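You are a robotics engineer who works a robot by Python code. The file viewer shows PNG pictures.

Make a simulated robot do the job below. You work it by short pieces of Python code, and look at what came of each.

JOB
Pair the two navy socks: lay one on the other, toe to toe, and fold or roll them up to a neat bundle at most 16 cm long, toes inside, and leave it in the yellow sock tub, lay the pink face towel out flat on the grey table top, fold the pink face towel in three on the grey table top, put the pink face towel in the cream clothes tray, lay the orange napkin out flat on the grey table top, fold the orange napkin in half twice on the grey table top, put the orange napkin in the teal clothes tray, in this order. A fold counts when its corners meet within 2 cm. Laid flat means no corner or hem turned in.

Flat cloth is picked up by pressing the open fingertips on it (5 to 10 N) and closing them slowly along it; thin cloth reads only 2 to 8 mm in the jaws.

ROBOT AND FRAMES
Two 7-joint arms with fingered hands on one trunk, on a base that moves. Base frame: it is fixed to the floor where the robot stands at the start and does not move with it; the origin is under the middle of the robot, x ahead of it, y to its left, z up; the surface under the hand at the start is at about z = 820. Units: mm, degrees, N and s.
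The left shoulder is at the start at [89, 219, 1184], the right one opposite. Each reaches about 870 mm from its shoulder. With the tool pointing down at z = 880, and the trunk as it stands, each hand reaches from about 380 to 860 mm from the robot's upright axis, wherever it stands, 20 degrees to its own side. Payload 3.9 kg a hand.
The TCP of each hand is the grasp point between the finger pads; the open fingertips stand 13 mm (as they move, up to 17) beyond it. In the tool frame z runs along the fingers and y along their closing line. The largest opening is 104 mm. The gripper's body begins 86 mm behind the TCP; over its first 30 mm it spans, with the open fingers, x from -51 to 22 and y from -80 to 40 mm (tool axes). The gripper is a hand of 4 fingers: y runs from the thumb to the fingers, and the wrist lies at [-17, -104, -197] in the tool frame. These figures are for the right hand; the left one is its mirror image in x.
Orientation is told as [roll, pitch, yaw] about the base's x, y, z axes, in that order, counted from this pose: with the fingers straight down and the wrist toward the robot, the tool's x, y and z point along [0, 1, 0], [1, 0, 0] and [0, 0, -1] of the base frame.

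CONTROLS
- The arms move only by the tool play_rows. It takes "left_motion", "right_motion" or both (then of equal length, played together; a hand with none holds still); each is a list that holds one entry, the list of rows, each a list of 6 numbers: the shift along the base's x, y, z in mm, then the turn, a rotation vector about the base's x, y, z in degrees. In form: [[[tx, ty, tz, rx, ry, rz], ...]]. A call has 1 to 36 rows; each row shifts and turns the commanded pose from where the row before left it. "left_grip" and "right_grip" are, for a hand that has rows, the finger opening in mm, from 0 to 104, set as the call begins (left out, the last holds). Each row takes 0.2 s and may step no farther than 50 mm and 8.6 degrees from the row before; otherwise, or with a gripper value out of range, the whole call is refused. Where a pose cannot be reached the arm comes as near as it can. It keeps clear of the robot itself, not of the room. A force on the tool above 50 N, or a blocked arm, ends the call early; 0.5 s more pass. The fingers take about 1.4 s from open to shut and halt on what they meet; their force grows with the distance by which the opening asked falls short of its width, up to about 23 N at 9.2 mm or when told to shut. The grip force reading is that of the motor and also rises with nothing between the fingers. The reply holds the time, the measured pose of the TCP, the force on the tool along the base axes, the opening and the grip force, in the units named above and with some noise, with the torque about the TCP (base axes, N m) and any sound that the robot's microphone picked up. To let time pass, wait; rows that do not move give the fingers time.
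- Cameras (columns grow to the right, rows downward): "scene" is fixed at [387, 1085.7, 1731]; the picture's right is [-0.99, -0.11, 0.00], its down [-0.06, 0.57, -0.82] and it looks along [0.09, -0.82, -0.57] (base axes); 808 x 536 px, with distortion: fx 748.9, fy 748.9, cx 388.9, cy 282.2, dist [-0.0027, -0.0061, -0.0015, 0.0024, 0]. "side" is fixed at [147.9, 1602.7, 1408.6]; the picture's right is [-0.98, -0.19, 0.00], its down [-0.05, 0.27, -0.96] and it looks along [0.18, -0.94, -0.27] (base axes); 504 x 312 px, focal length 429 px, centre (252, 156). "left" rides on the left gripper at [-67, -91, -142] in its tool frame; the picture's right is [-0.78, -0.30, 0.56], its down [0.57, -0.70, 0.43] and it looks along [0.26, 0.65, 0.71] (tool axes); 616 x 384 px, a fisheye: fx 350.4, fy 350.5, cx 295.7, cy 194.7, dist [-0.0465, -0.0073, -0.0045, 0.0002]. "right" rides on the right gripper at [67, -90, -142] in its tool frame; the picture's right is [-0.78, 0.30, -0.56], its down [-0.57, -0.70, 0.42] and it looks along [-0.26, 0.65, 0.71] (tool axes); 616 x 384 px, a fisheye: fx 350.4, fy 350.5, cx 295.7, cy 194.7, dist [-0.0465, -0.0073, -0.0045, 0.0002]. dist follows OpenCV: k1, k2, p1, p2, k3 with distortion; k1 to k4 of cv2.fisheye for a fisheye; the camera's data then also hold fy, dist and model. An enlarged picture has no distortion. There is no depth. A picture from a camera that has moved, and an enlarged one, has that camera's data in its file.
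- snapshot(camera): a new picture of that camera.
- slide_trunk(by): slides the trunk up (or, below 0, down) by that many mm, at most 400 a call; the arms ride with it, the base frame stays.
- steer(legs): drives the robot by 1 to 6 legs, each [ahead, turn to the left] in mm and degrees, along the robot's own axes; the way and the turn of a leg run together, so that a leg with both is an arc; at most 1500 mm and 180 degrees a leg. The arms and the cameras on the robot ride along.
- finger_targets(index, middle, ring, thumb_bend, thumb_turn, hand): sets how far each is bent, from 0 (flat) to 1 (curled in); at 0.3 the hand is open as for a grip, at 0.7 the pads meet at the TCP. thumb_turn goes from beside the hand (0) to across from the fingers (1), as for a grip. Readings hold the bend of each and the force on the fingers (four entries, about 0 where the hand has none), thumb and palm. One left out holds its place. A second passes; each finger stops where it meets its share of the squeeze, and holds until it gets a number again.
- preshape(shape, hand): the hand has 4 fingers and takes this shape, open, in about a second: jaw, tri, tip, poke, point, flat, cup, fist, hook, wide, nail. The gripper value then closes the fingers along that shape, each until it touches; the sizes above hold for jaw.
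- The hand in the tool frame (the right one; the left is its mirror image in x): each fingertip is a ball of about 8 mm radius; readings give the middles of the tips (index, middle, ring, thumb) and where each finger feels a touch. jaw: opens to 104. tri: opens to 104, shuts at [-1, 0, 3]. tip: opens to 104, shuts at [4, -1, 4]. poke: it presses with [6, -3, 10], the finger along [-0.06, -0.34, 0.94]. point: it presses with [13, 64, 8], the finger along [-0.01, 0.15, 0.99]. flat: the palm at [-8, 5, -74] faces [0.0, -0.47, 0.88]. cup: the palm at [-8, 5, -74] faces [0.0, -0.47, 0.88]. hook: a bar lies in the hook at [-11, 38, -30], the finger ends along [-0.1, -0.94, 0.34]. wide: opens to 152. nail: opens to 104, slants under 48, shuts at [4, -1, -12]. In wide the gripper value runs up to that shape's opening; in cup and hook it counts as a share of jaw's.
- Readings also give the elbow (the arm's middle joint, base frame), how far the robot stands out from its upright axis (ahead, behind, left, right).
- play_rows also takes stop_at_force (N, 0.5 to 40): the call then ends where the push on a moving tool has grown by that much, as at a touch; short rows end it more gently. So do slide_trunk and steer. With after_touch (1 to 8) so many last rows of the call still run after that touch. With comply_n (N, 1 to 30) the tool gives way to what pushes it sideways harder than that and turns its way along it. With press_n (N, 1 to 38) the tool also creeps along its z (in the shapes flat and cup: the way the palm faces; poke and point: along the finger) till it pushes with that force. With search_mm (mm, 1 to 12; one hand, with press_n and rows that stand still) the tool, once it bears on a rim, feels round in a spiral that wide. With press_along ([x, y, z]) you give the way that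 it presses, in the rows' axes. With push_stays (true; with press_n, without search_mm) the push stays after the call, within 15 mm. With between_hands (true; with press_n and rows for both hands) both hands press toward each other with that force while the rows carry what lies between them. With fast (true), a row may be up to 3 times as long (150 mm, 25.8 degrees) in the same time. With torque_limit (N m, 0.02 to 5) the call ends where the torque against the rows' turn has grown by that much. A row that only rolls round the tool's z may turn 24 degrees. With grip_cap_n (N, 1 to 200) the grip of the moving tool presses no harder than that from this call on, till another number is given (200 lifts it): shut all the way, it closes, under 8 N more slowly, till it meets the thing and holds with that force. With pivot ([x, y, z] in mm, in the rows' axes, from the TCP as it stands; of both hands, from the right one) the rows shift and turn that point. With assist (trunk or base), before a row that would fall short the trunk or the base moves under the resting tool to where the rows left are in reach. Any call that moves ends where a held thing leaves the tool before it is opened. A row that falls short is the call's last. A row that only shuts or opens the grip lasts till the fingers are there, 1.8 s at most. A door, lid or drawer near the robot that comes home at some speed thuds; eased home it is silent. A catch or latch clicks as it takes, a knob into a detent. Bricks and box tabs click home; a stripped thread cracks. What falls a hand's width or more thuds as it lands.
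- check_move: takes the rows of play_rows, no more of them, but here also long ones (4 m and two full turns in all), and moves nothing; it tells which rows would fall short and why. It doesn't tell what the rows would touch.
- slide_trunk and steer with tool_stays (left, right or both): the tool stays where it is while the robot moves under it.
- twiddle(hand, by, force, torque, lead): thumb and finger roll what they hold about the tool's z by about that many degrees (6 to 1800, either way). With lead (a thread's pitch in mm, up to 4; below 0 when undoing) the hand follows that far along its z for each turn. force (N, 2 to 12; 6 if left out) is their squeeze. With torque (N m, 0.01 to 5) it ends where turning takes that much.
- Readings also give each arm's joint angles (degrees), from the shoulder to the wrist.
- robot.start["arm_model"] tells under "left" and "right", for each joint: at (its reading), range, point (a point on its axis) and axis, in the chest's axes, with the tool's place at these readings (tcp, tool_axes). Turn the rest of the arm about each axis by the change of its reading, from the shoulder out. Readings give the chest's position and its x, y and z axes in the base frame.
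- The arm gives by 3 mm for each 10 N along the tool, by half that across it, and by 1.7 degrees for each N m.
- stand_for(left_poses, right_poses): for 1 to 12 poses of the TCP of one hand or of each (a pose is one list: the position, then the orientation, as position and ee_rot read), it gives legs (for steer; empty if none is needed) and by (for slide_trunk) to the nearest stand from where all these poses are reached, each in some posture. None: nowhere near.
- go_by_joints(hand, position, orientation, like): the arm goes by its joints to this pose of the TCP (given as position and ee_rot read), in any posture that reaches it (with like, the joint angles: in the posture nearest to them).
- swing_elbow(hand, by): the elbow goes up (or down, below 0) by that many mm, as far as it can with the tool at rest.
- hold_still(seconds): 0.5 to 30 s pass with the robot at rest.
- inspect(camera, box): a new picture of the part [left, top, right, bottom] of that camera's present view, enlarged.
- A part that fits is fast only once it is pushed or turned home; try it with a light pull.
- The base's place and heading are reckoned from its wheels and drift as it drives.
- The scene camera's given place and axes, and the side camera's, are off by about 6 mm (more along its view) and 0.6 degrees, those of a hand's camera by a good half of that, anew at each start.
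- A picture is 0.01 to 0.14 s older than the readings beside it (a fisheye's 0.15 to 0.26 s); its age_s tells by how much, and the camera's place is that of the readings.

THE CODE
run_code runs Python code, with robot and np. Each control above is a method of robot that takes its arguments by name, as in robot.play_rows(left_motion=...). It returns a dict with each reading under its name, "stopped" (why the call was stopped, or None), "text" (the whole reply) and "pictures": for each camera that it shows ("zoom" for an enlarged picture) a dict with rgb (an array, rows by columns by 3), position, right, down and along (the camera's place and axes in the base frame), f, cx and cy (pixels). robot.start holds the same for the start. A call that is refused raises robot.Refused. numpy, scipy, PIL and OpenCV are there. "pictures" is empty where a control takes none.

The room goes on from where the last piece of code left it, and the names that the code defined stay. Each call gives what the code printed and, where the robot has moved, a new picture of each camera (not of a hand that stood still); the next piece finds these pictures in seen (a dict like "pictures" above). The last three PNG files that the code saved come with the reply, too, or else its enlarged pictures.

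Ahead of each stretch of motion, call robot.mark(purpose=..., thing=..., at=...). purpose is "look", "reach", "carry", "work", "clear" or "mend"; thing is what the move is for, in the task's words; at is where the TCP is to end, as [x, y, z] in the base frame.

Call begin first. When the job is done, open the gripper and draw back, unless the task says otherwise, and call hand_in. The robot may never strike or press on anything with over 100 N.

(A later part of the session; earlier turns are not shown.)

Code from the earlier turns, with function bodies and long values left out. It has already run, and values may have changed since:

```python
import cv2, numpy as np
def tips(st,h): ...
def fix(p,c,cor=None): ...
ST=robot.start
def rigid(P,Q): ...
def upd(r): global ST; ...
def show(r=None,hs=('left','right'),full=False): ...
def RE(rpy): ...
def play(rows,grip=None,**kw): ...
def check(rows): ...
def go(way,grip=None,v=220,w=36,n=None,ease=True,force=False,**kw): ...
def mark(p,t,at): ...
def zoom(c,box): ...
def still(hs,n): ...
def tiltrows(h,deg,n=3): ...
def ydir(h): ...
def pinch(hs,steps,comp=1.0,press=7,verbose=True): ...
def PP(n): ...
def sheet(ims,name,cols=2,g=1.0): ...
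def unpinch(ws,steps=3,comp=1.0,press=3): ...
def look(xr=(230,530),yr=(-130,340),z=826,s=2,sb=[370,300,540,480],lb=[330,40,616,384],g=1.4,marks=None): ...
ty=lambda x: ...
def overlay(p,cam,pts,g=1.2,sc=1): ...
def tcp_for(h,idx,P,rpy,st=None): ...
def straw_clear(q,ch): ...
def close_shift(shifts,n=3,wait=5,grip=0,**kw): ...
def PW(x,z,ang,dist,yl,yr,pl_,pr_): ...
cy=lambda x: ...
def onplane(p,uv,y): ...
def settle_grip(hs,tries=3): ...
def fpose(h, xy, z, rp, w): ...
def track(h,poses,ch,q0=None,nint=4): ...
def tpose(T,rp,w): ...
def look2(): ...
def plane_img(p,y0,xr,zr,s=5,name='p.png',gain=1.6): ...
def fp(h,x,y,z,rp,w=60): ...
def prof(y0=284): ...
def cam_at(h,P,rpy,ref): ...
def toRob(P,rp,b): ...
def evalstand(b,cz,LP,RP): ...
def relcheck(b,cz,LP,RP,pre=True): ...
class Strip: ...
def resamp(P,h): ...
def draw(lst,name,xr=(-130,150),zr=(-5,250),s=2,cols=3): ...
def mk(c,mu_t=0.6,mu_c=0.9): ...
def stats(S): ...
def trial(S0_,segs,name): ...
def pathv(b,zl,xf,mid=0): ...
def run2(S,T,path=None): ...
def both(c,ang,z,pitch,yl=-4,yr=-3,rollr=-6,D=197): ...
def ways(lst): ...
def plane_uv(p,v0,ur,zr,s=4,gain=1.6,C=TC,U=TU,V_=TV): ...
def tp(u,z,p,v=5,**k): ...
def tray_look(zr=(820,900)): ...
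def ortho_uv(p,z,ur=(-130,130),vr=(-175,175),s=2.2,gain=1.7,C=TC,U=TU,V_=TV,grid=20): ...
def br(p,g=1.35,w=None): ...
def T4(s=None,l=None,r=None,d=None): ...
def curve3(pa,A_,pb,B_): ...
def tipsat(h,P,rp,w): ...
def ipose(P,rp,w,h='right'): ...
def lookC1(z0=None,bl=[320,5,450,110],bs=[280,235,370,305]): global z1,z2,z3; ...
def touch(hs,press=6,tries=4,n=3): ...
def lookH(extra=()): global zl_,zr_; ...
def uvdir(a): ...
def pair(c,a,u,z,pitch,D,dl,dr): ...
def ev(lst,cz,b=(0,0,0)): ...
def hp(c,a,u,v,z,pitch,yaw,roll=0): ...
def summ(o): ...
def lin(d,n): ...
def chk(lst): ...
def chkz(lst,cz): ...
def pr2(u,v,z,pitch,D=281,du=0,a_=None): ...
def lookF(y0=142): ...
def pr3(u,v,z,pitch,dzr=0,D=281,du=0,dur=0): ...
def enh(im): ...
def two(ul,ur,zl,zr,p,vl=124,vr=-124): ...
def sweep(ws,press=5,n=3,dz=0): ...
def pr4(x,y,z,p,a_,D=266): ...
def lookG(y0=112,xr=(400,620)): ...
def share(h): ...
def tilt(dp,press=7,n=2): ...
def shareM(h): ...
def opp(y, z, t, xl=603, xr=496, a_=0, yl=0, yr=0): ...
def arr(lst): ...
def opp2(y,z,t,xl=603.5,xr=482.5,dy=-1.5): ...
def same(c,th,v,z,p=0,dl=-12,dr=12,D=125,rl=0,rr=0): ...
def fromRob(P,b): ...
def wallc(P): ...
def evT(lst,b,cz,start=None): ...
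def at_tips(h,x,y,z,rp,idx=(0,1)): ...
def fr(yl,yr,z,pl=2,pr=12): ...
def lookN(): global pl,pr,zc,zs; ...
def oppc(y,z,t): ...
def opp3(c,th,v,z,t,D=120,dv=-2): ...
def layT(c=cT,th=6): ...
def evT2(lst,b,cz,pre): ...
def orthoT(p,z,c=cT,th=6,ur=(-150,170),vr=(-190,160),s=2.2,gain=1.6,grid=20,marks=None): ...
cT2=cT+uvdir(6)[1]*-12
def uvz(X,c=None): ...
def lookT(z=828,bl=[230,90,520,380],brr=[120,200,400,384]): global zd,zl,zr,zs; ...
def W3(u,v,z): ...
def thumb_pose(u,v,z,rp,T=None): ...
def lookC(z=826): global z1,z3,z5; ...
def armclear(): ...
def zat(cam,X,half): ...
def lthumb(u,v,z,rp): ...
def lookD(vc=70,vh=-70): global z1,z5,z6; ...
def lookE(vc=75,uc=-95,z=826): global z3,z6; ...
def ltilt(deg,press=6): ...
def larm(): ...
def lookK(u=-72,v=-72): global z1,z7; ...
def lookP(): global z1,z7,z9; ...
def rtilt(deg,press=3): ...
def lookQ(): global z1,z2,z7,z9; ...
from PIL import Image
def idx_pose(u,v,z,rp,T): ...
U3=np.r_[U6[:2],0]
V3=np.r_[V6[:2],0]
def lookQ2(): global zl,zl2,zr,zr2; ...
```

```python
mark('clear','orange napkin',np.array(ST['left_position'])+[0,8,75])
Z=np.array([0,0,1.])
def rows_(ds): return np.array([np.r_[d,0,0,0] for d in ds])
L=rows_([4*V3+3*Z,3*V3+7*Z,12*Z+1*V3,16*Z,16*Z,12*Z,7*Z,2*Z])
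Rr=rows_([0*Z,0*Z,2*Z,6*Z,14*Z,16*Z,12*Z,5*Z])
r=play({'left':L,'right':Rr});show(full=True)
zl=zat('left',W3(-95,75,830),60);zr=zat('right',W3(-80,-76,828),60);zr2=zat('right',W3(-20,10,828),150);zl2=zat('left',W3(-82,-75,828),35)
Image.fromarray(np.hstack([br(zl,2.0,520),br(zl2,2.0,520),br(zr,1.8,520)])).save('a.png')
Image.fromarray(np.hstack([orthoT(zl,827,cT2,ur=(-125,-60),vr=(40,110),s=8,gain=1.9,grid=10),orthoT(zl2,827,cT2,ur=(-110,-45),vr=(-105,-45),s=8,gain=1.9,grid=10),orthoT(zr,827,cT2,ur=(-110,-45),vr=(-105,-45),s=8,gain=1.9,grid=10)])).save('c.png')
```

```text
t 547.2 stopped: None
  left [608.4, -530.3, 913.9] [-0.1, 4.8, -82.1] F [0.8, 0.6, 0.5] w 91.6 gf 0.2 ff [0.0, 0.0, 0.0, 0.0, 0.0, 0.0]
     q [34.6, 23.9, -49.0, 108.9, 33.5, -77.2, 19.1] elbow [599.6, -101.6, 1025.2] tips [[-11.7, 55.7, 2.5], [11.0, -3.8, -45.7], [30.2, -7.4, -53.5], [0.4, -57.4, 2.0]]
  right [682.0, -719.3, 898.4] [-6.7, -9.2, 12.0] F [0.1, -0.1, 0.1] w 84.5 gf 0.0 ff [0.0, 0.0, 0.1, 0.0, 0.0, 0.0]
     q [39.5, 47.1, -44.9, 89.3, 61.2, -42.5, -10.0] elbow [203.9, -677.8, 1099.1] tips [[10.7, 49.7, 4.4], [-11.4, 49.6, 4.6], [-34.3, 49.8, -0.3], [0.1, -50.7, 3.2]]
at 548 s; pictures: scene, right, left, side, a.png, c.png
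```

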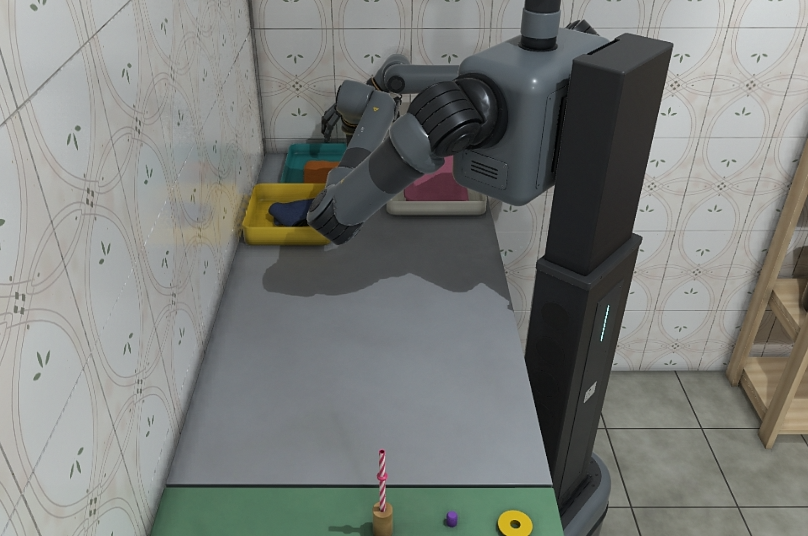

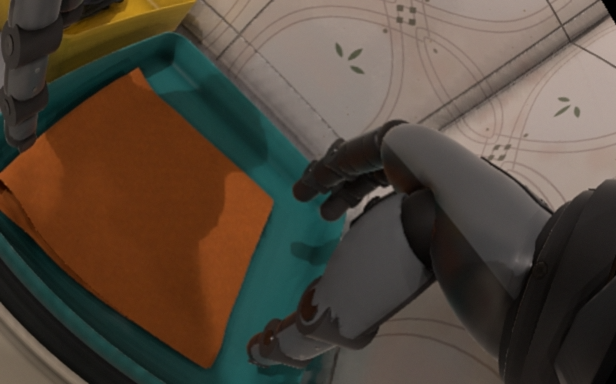

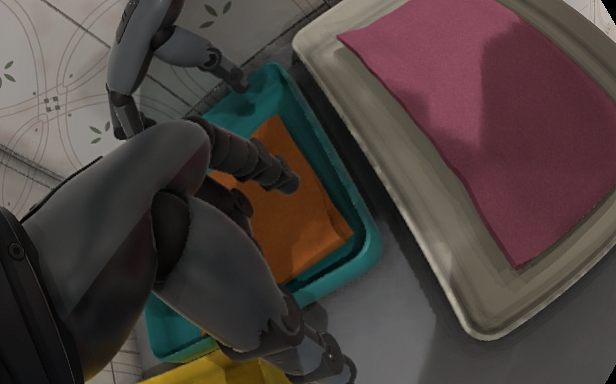

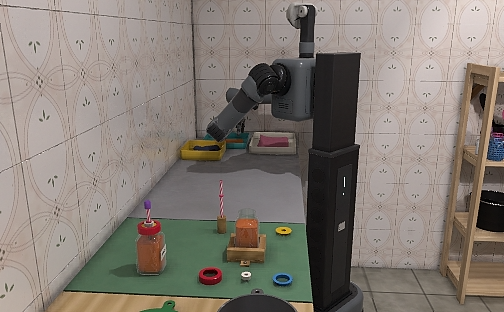

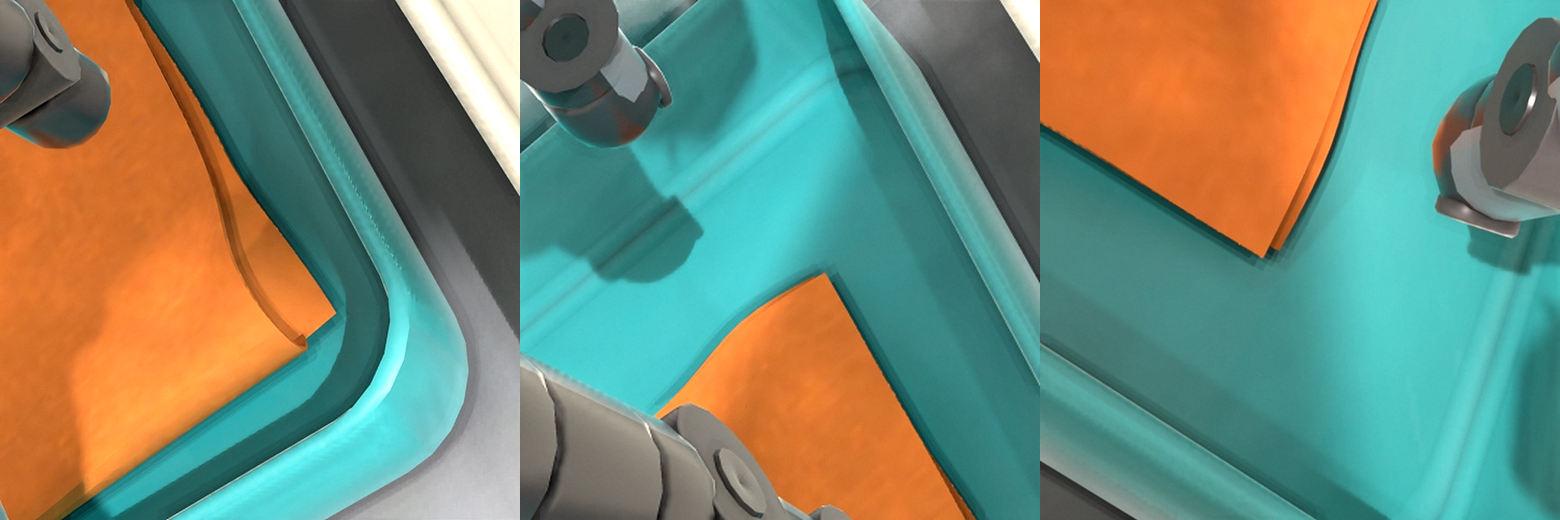

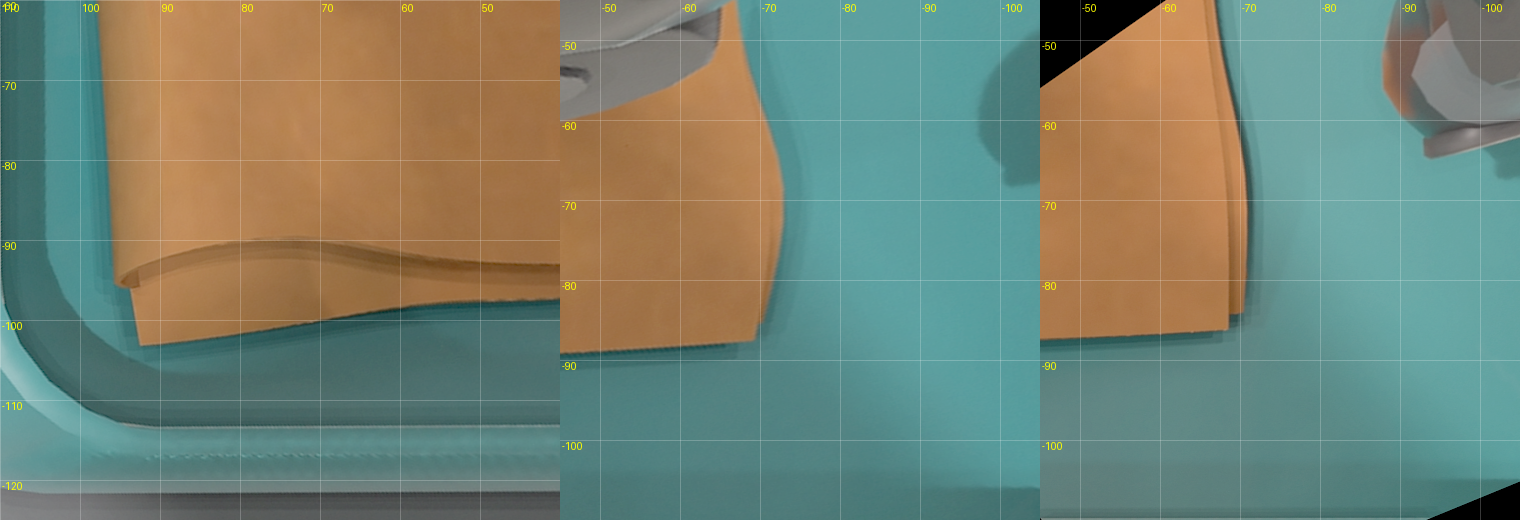

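```python
za=zat('right',W3(78,-52,830),30);zb=zat('right',W3(62,108,830),30);zc=zat('right',W3(-70,-68,828),28)
Image.fromarray(np.hstack([br(za,2.1,520),br(zb,2.1,520),br(zc,1.9,520)])).save('a.png')
pw=fix(zoom('right',[0,40,330,384]),'right')
Image.fromarray(orthoT(pw,828,cT2,ur=(-135,135),vr=(-135,135),s=3.2,gain=1.8,grid=20)).save('c.png')
```

```text
at 551 s; pictures: a.png, c.png
```

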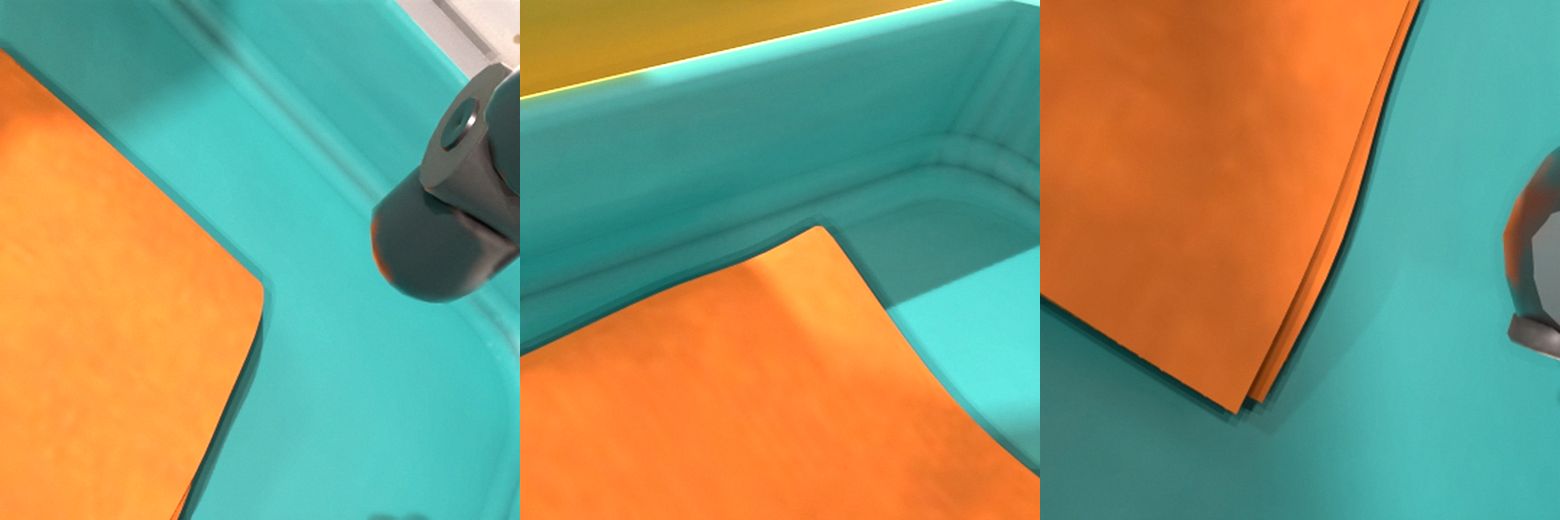

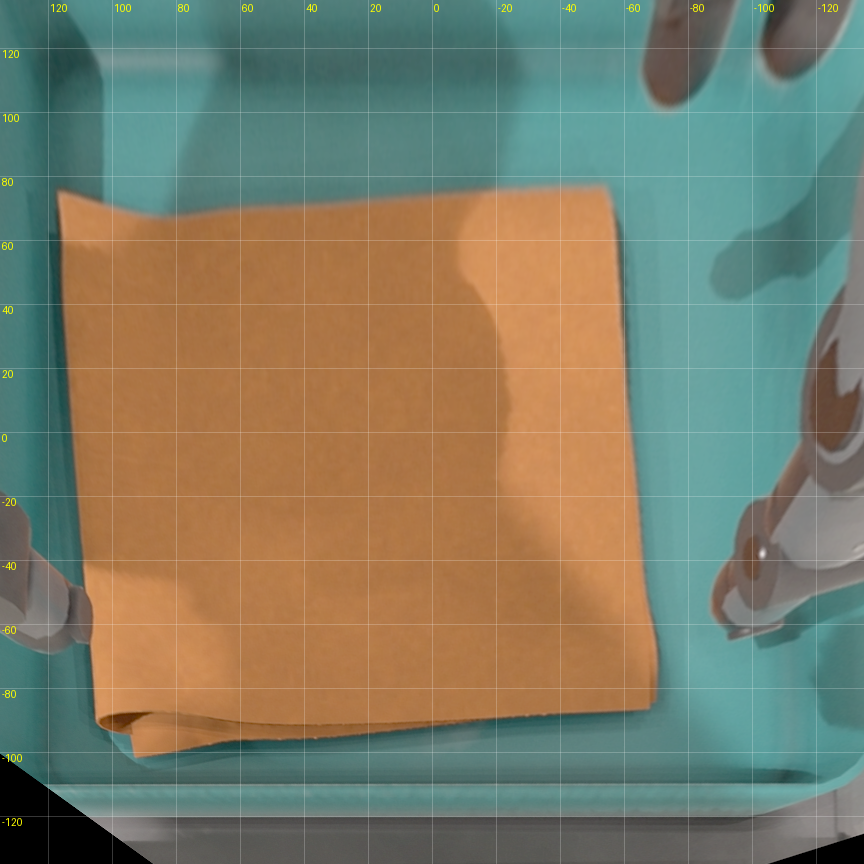

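```python
way={'left':[(W3(-10,112,950),(0,2,-77)),(W3(75,92,955),(0,0,-73))]}
mark('look','orange napkin',way['left'][-1][0])
r=go(way,v=170);show()
za=zat('left',W3(80,-50,832),32);zb=zat('right',W3(80,-50,832),32);zc=zat('left',W3(0,20,828),140)
Image.fromarray(np.hstack([br(za,2.1,700),br(zc,1.9,700)])).save('a.png')
Image.fromarray(np.hstack([orthoT(p,z,cT2,ur=(45,110),vr=(-80,-15),s=8,gain=1.9,grid=10) for p,z in ((za,826),(za,834),(zb,834))])).save('c.png')
print(uvz(za['position']),uvz(zb['position']))
```

```text
t 552.8 stopped: None
  left [776.7, -554.7, 954.7] [-0.2, 0.2, -73.4] F [-0.2, -0.3, 0.0] w 91.6 gf 0.1 ff [0.1, 0.1, 0.0, 0.0, 0.0, 0.0]
  right [682.4, -719.5, 897.9] [-6.7, -9.2, 12.0] F [0.2, -0.2, -0.7] w 84.5 gf 0.1 ff [0.1, 0.1, 0.0, 0.1, 0.0, 0.0]
[  -5.8  165.5 1095.9] [-158.2   14.1 1019.7]
at 553 s; pictures: scene, left, side, a.png, c.png
```

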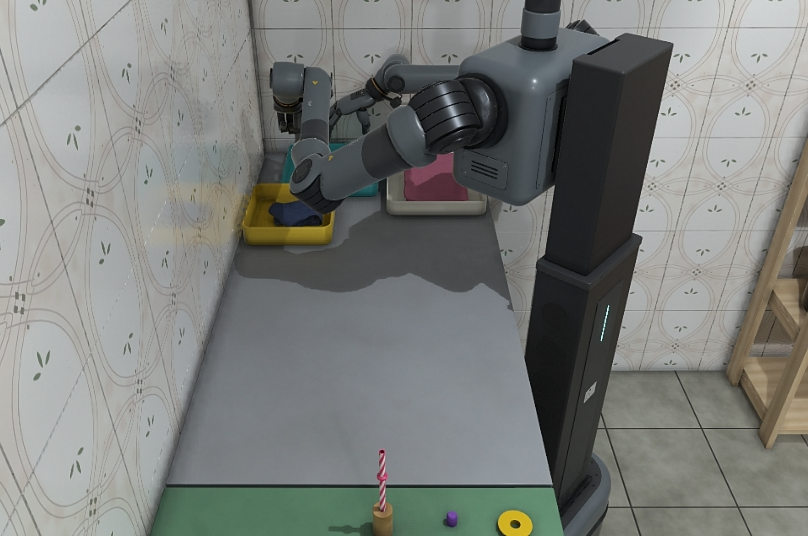

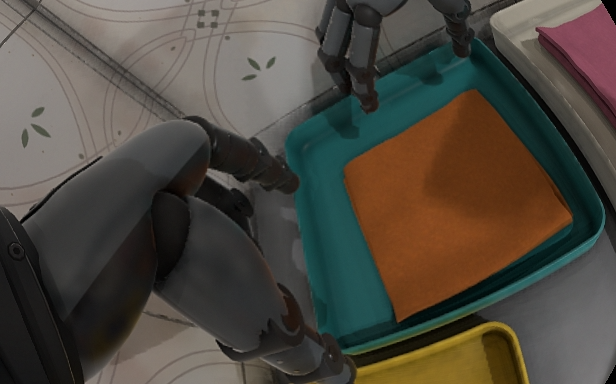

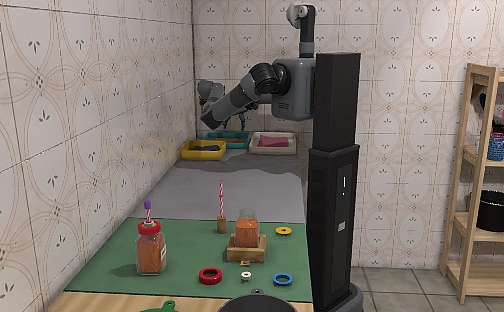

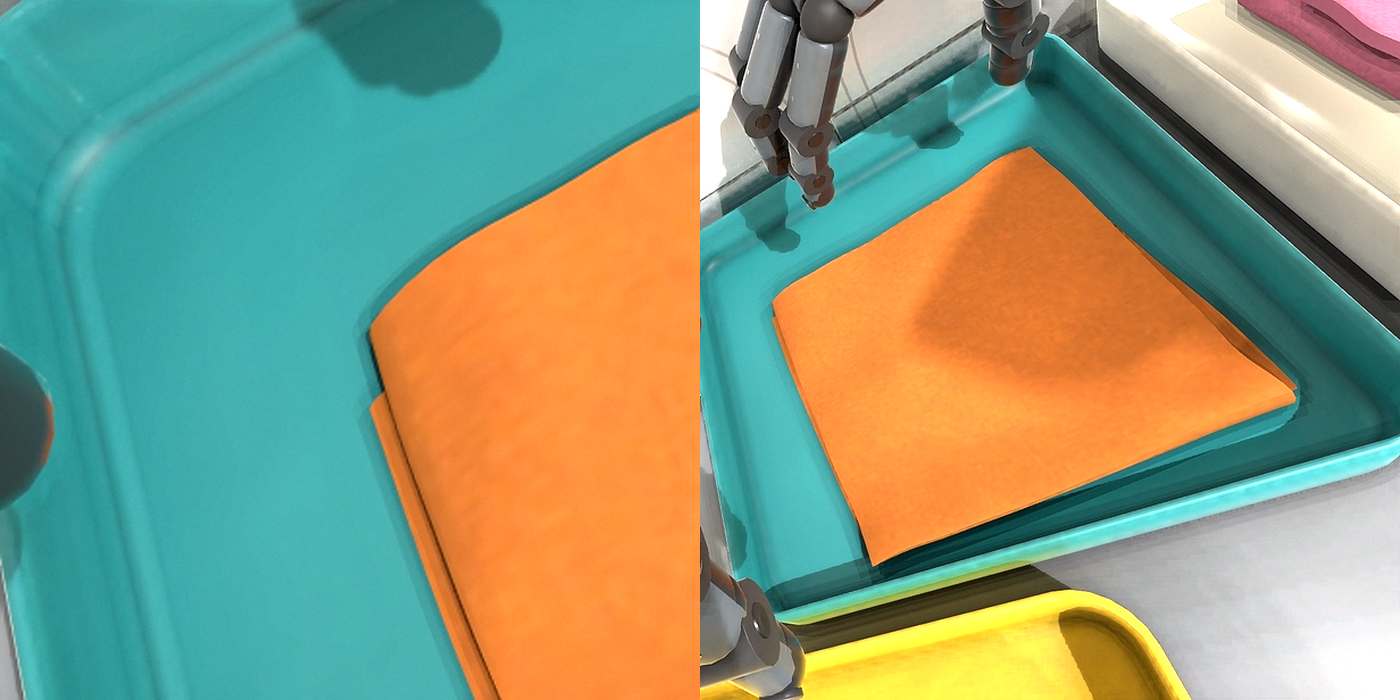

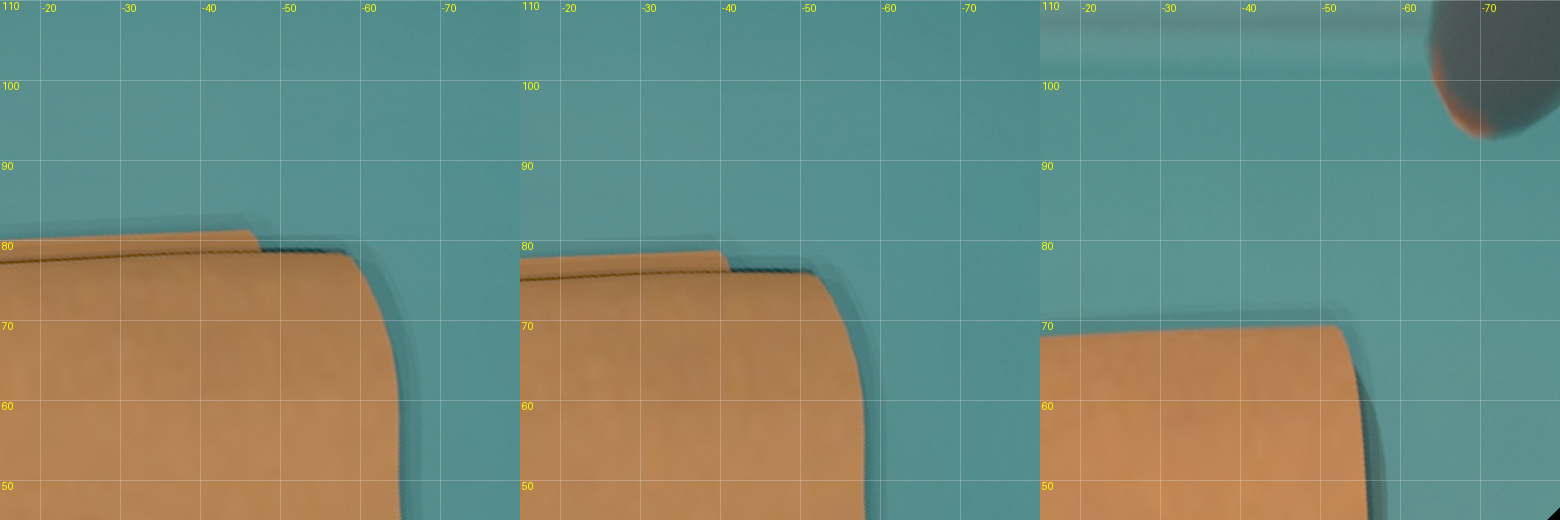

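```python
rest=[((W3(40,170,985),(0,0,-66)),(W3(-70,-45,965),(-4,-5,8))),
      ((np.array([680,-400,1000.]),(0,0,-52)),(W3(-180,0,1005),(0,0,-4))),
      ((np.array([640,-270,1005.]),(0,0,-40)),(W3(-305,30,1005),(0,0,-15)))]
print(chk(rest))
```

```text
(8, False, "left hand would fall short: row 8 (row 8: the arm would meet the robot's body; short by 36.0 mm and 3.0 degrees; another posture of the arm reaches the last pose; with assist the robot looks for a place from which the rows are in reach)\nleft fingertips at the last pose, as now bent (base frame): [[675.0, -315.0, 1002.0], [644.0, -259.0, 1051.0], [653.0, -243.0, 1059.0], [595.0, -233.0, 1003.0]]\nright fingertips at the last pose, as now bent (base frame): [[456.0, -657.0, 1000.0], [451.0, -679.0, 1000.0], [445.0, -701.0, 1004.0], [356.0, -642.0, 1002.0]]")
at 555 s; pictures: scene, side
```

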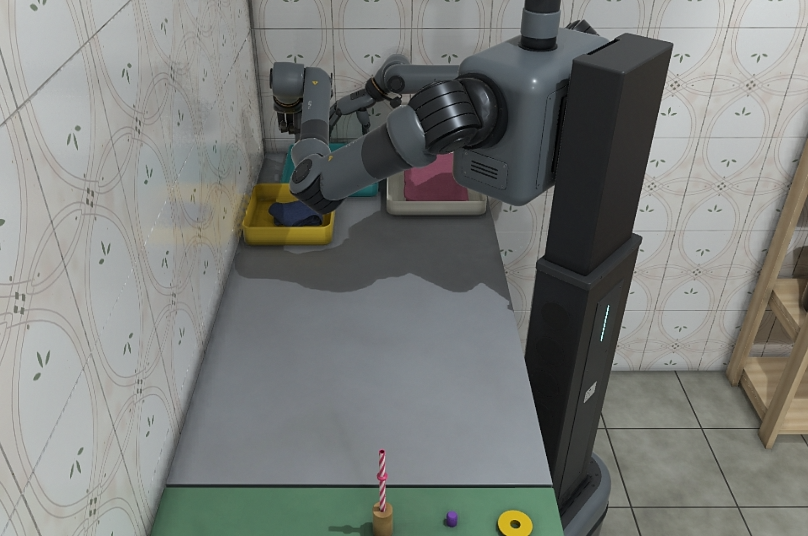

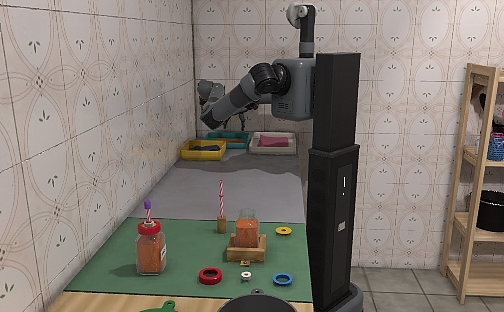

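```python
rest=[((W3(60,165,985),(0,0,-67)),(W3(-70,-45,965),(-4,-5,8))),
      ((np.array([735,-400,1000.]),(0,0,-57)),(W3(-180,0,1005),(0,0,-4))),
      ((np.array([720,-300,1005.]),(0,0,-48)),(W3(-305,30,1005),(0,0,-15)))]
c=chk(rest);print(c)
if c[1]:
    mark('clear','orange napkin',rest[-1][1][0])
    r=go(ways(rest),grip={'left':104,'right':104},v=200);show();armclear()
    zs=fix(zoom('scene',[230,125,500,255]),'scene')
    Image.fromarray(br(zs,1.4,1200)).save('a.png')
```

```text
(8, True, '')
t 561.7 stopped: None
  left [720.7, -299.8, 1003.5] [0.3, -0.3, -48.0] F [-0.2, 0.6, -0.2] w 95.4 gf 0.0 ff [0.0, 0.1, 0.1, 0.1, 0.0, 0.0]
  right [405.4, -657.3, 1006.1] [0.1, 0.4, -15.1] F [0.3, 0.1, -0.1] w 104.0 gf 0.1 ff [0.1, 0.0, 0.1, 0.0, 0.0, 0.0]
wall clearance elbow, wrist 357.0 186.0
at 562 s; pictures: scene, right, left, side, a.png
```

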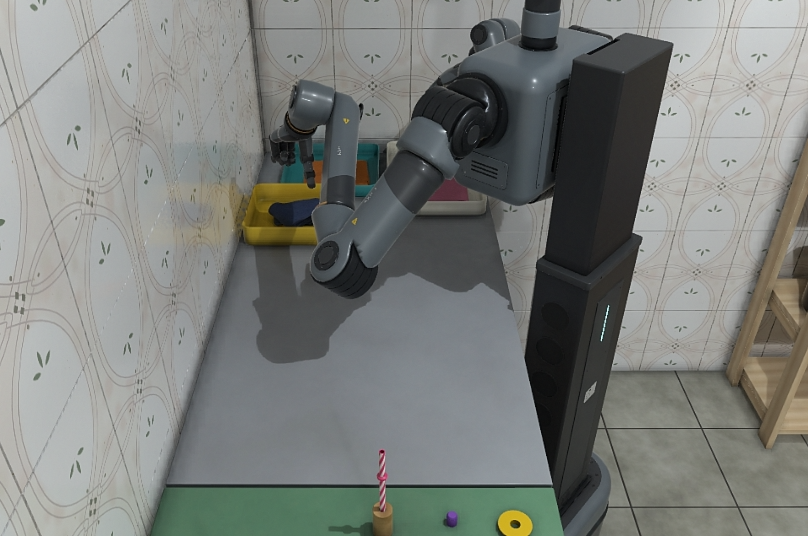

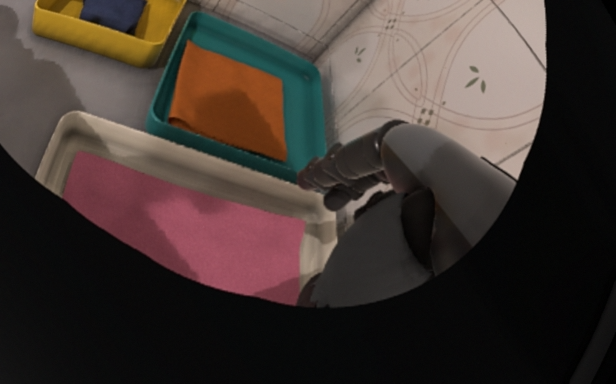

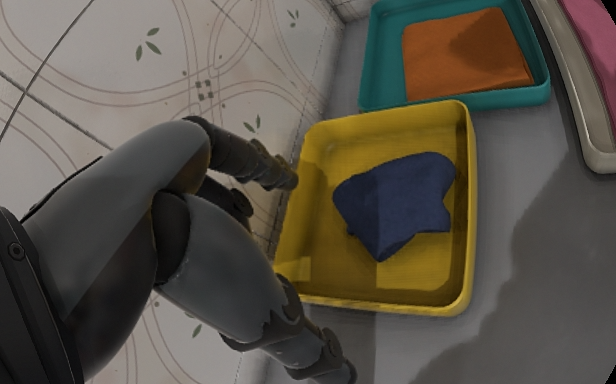

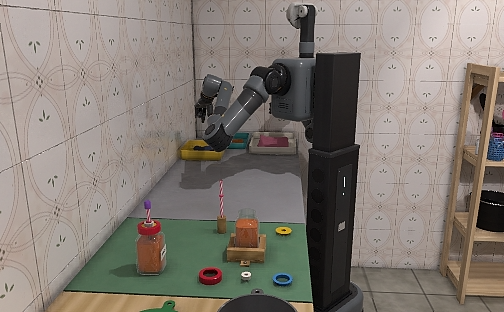

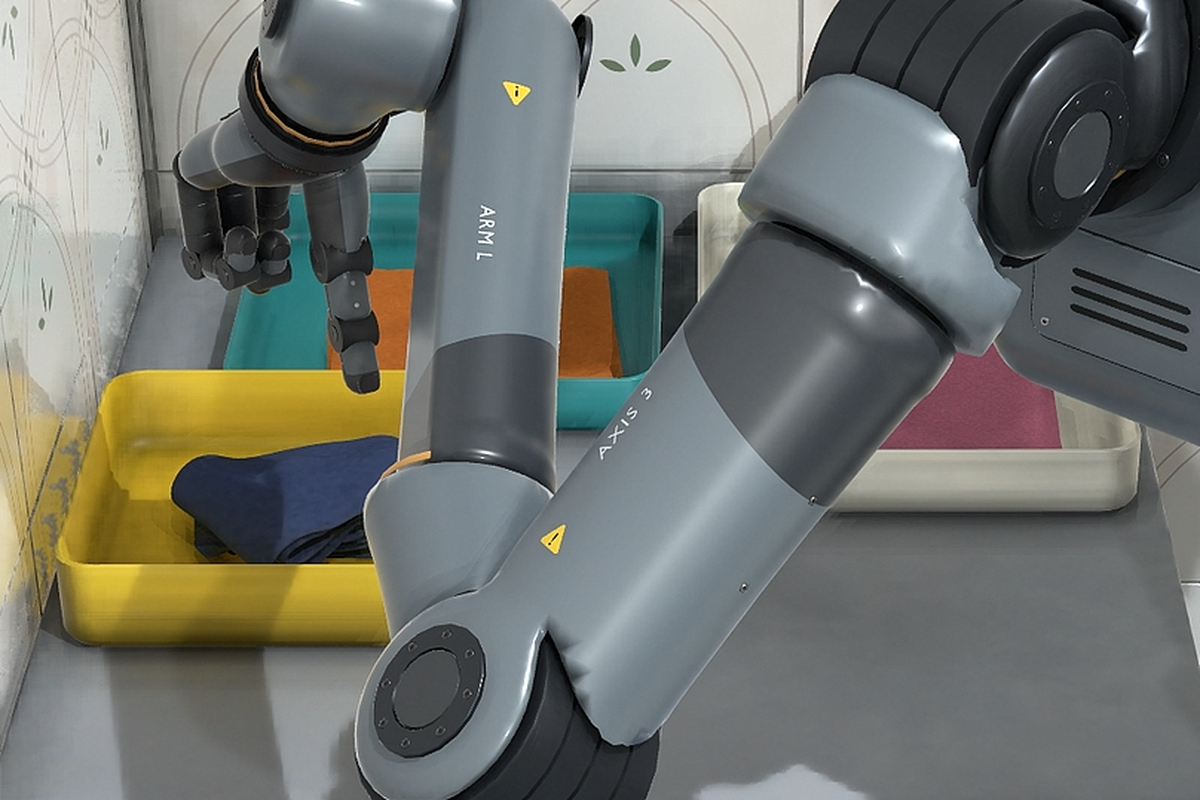

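```python
zk=fix(zoom('left',[300,110,490,300]),'left')
im=zk['rgb'].astype(int)
m=((im[...,2]-im[...,0]>8)&(im[...,2]-im[...,1]>5)&(im[...,0]<90)).astype(np.uint8)
m=cv2.morphologyEx(m,cv2.MORPH_OPEN,np.ones((5,5),np.uint8))
n_,lab,st_,_=cv2.connectedComponentsWithStats(m);k=1+np.argmax(st_[1:,4])
cnt=max(cv2.findContours((lab==k).astype(np.uint8),cv2.RETR_EXTERNAL,cv2.CHAIN_APPROX_NONE)[0],key=len)[:,0].astype(float)
D=np.array(zk['along'])+((cnt[:,0]-zk['cx'])/zk['f'])[:,None]*np.array(zk['right'])+((cnt[:,1]-zk['cy'])/zk['f'])[:,None]*np.array(zk['down'])
for z in (830,845,860):
    P=np.array(zk['position'])+D*((z-zk['position'][2])/D[:,2])[:,None]
    rect=cv2.minAreaRect(P[:,:2].astype(np.float32));dd=np.linalg.norm(P[::5,None,:2]-P[None,::5,:2],axis=2).max()
    print(z,np.round(rect[1]),'longest diagonal',round(dd))
zt=fix(zoom('right',[30,100,340,320]),'right')
Image.fromarray(np.hstack([br(zk,2.0,700),br(zt,1.7,700)])).save('a.png')
```

```text
830 [142. 114.] longest diagonal 149
845 [135. 108.] longest diagonal 142
860 [129. 103.] longest diagonal 134
at 564 s; pictures: a.png
```

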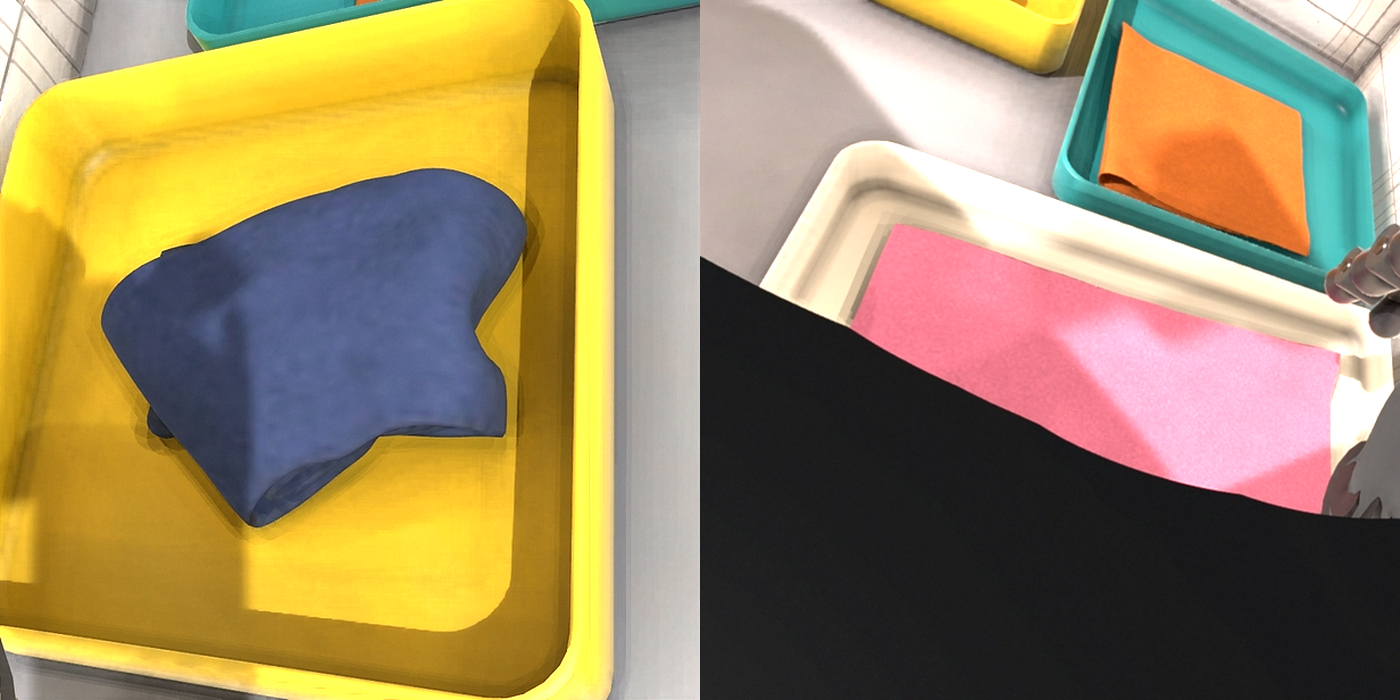

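Request:
hand_in()

```text
Handed in.
```

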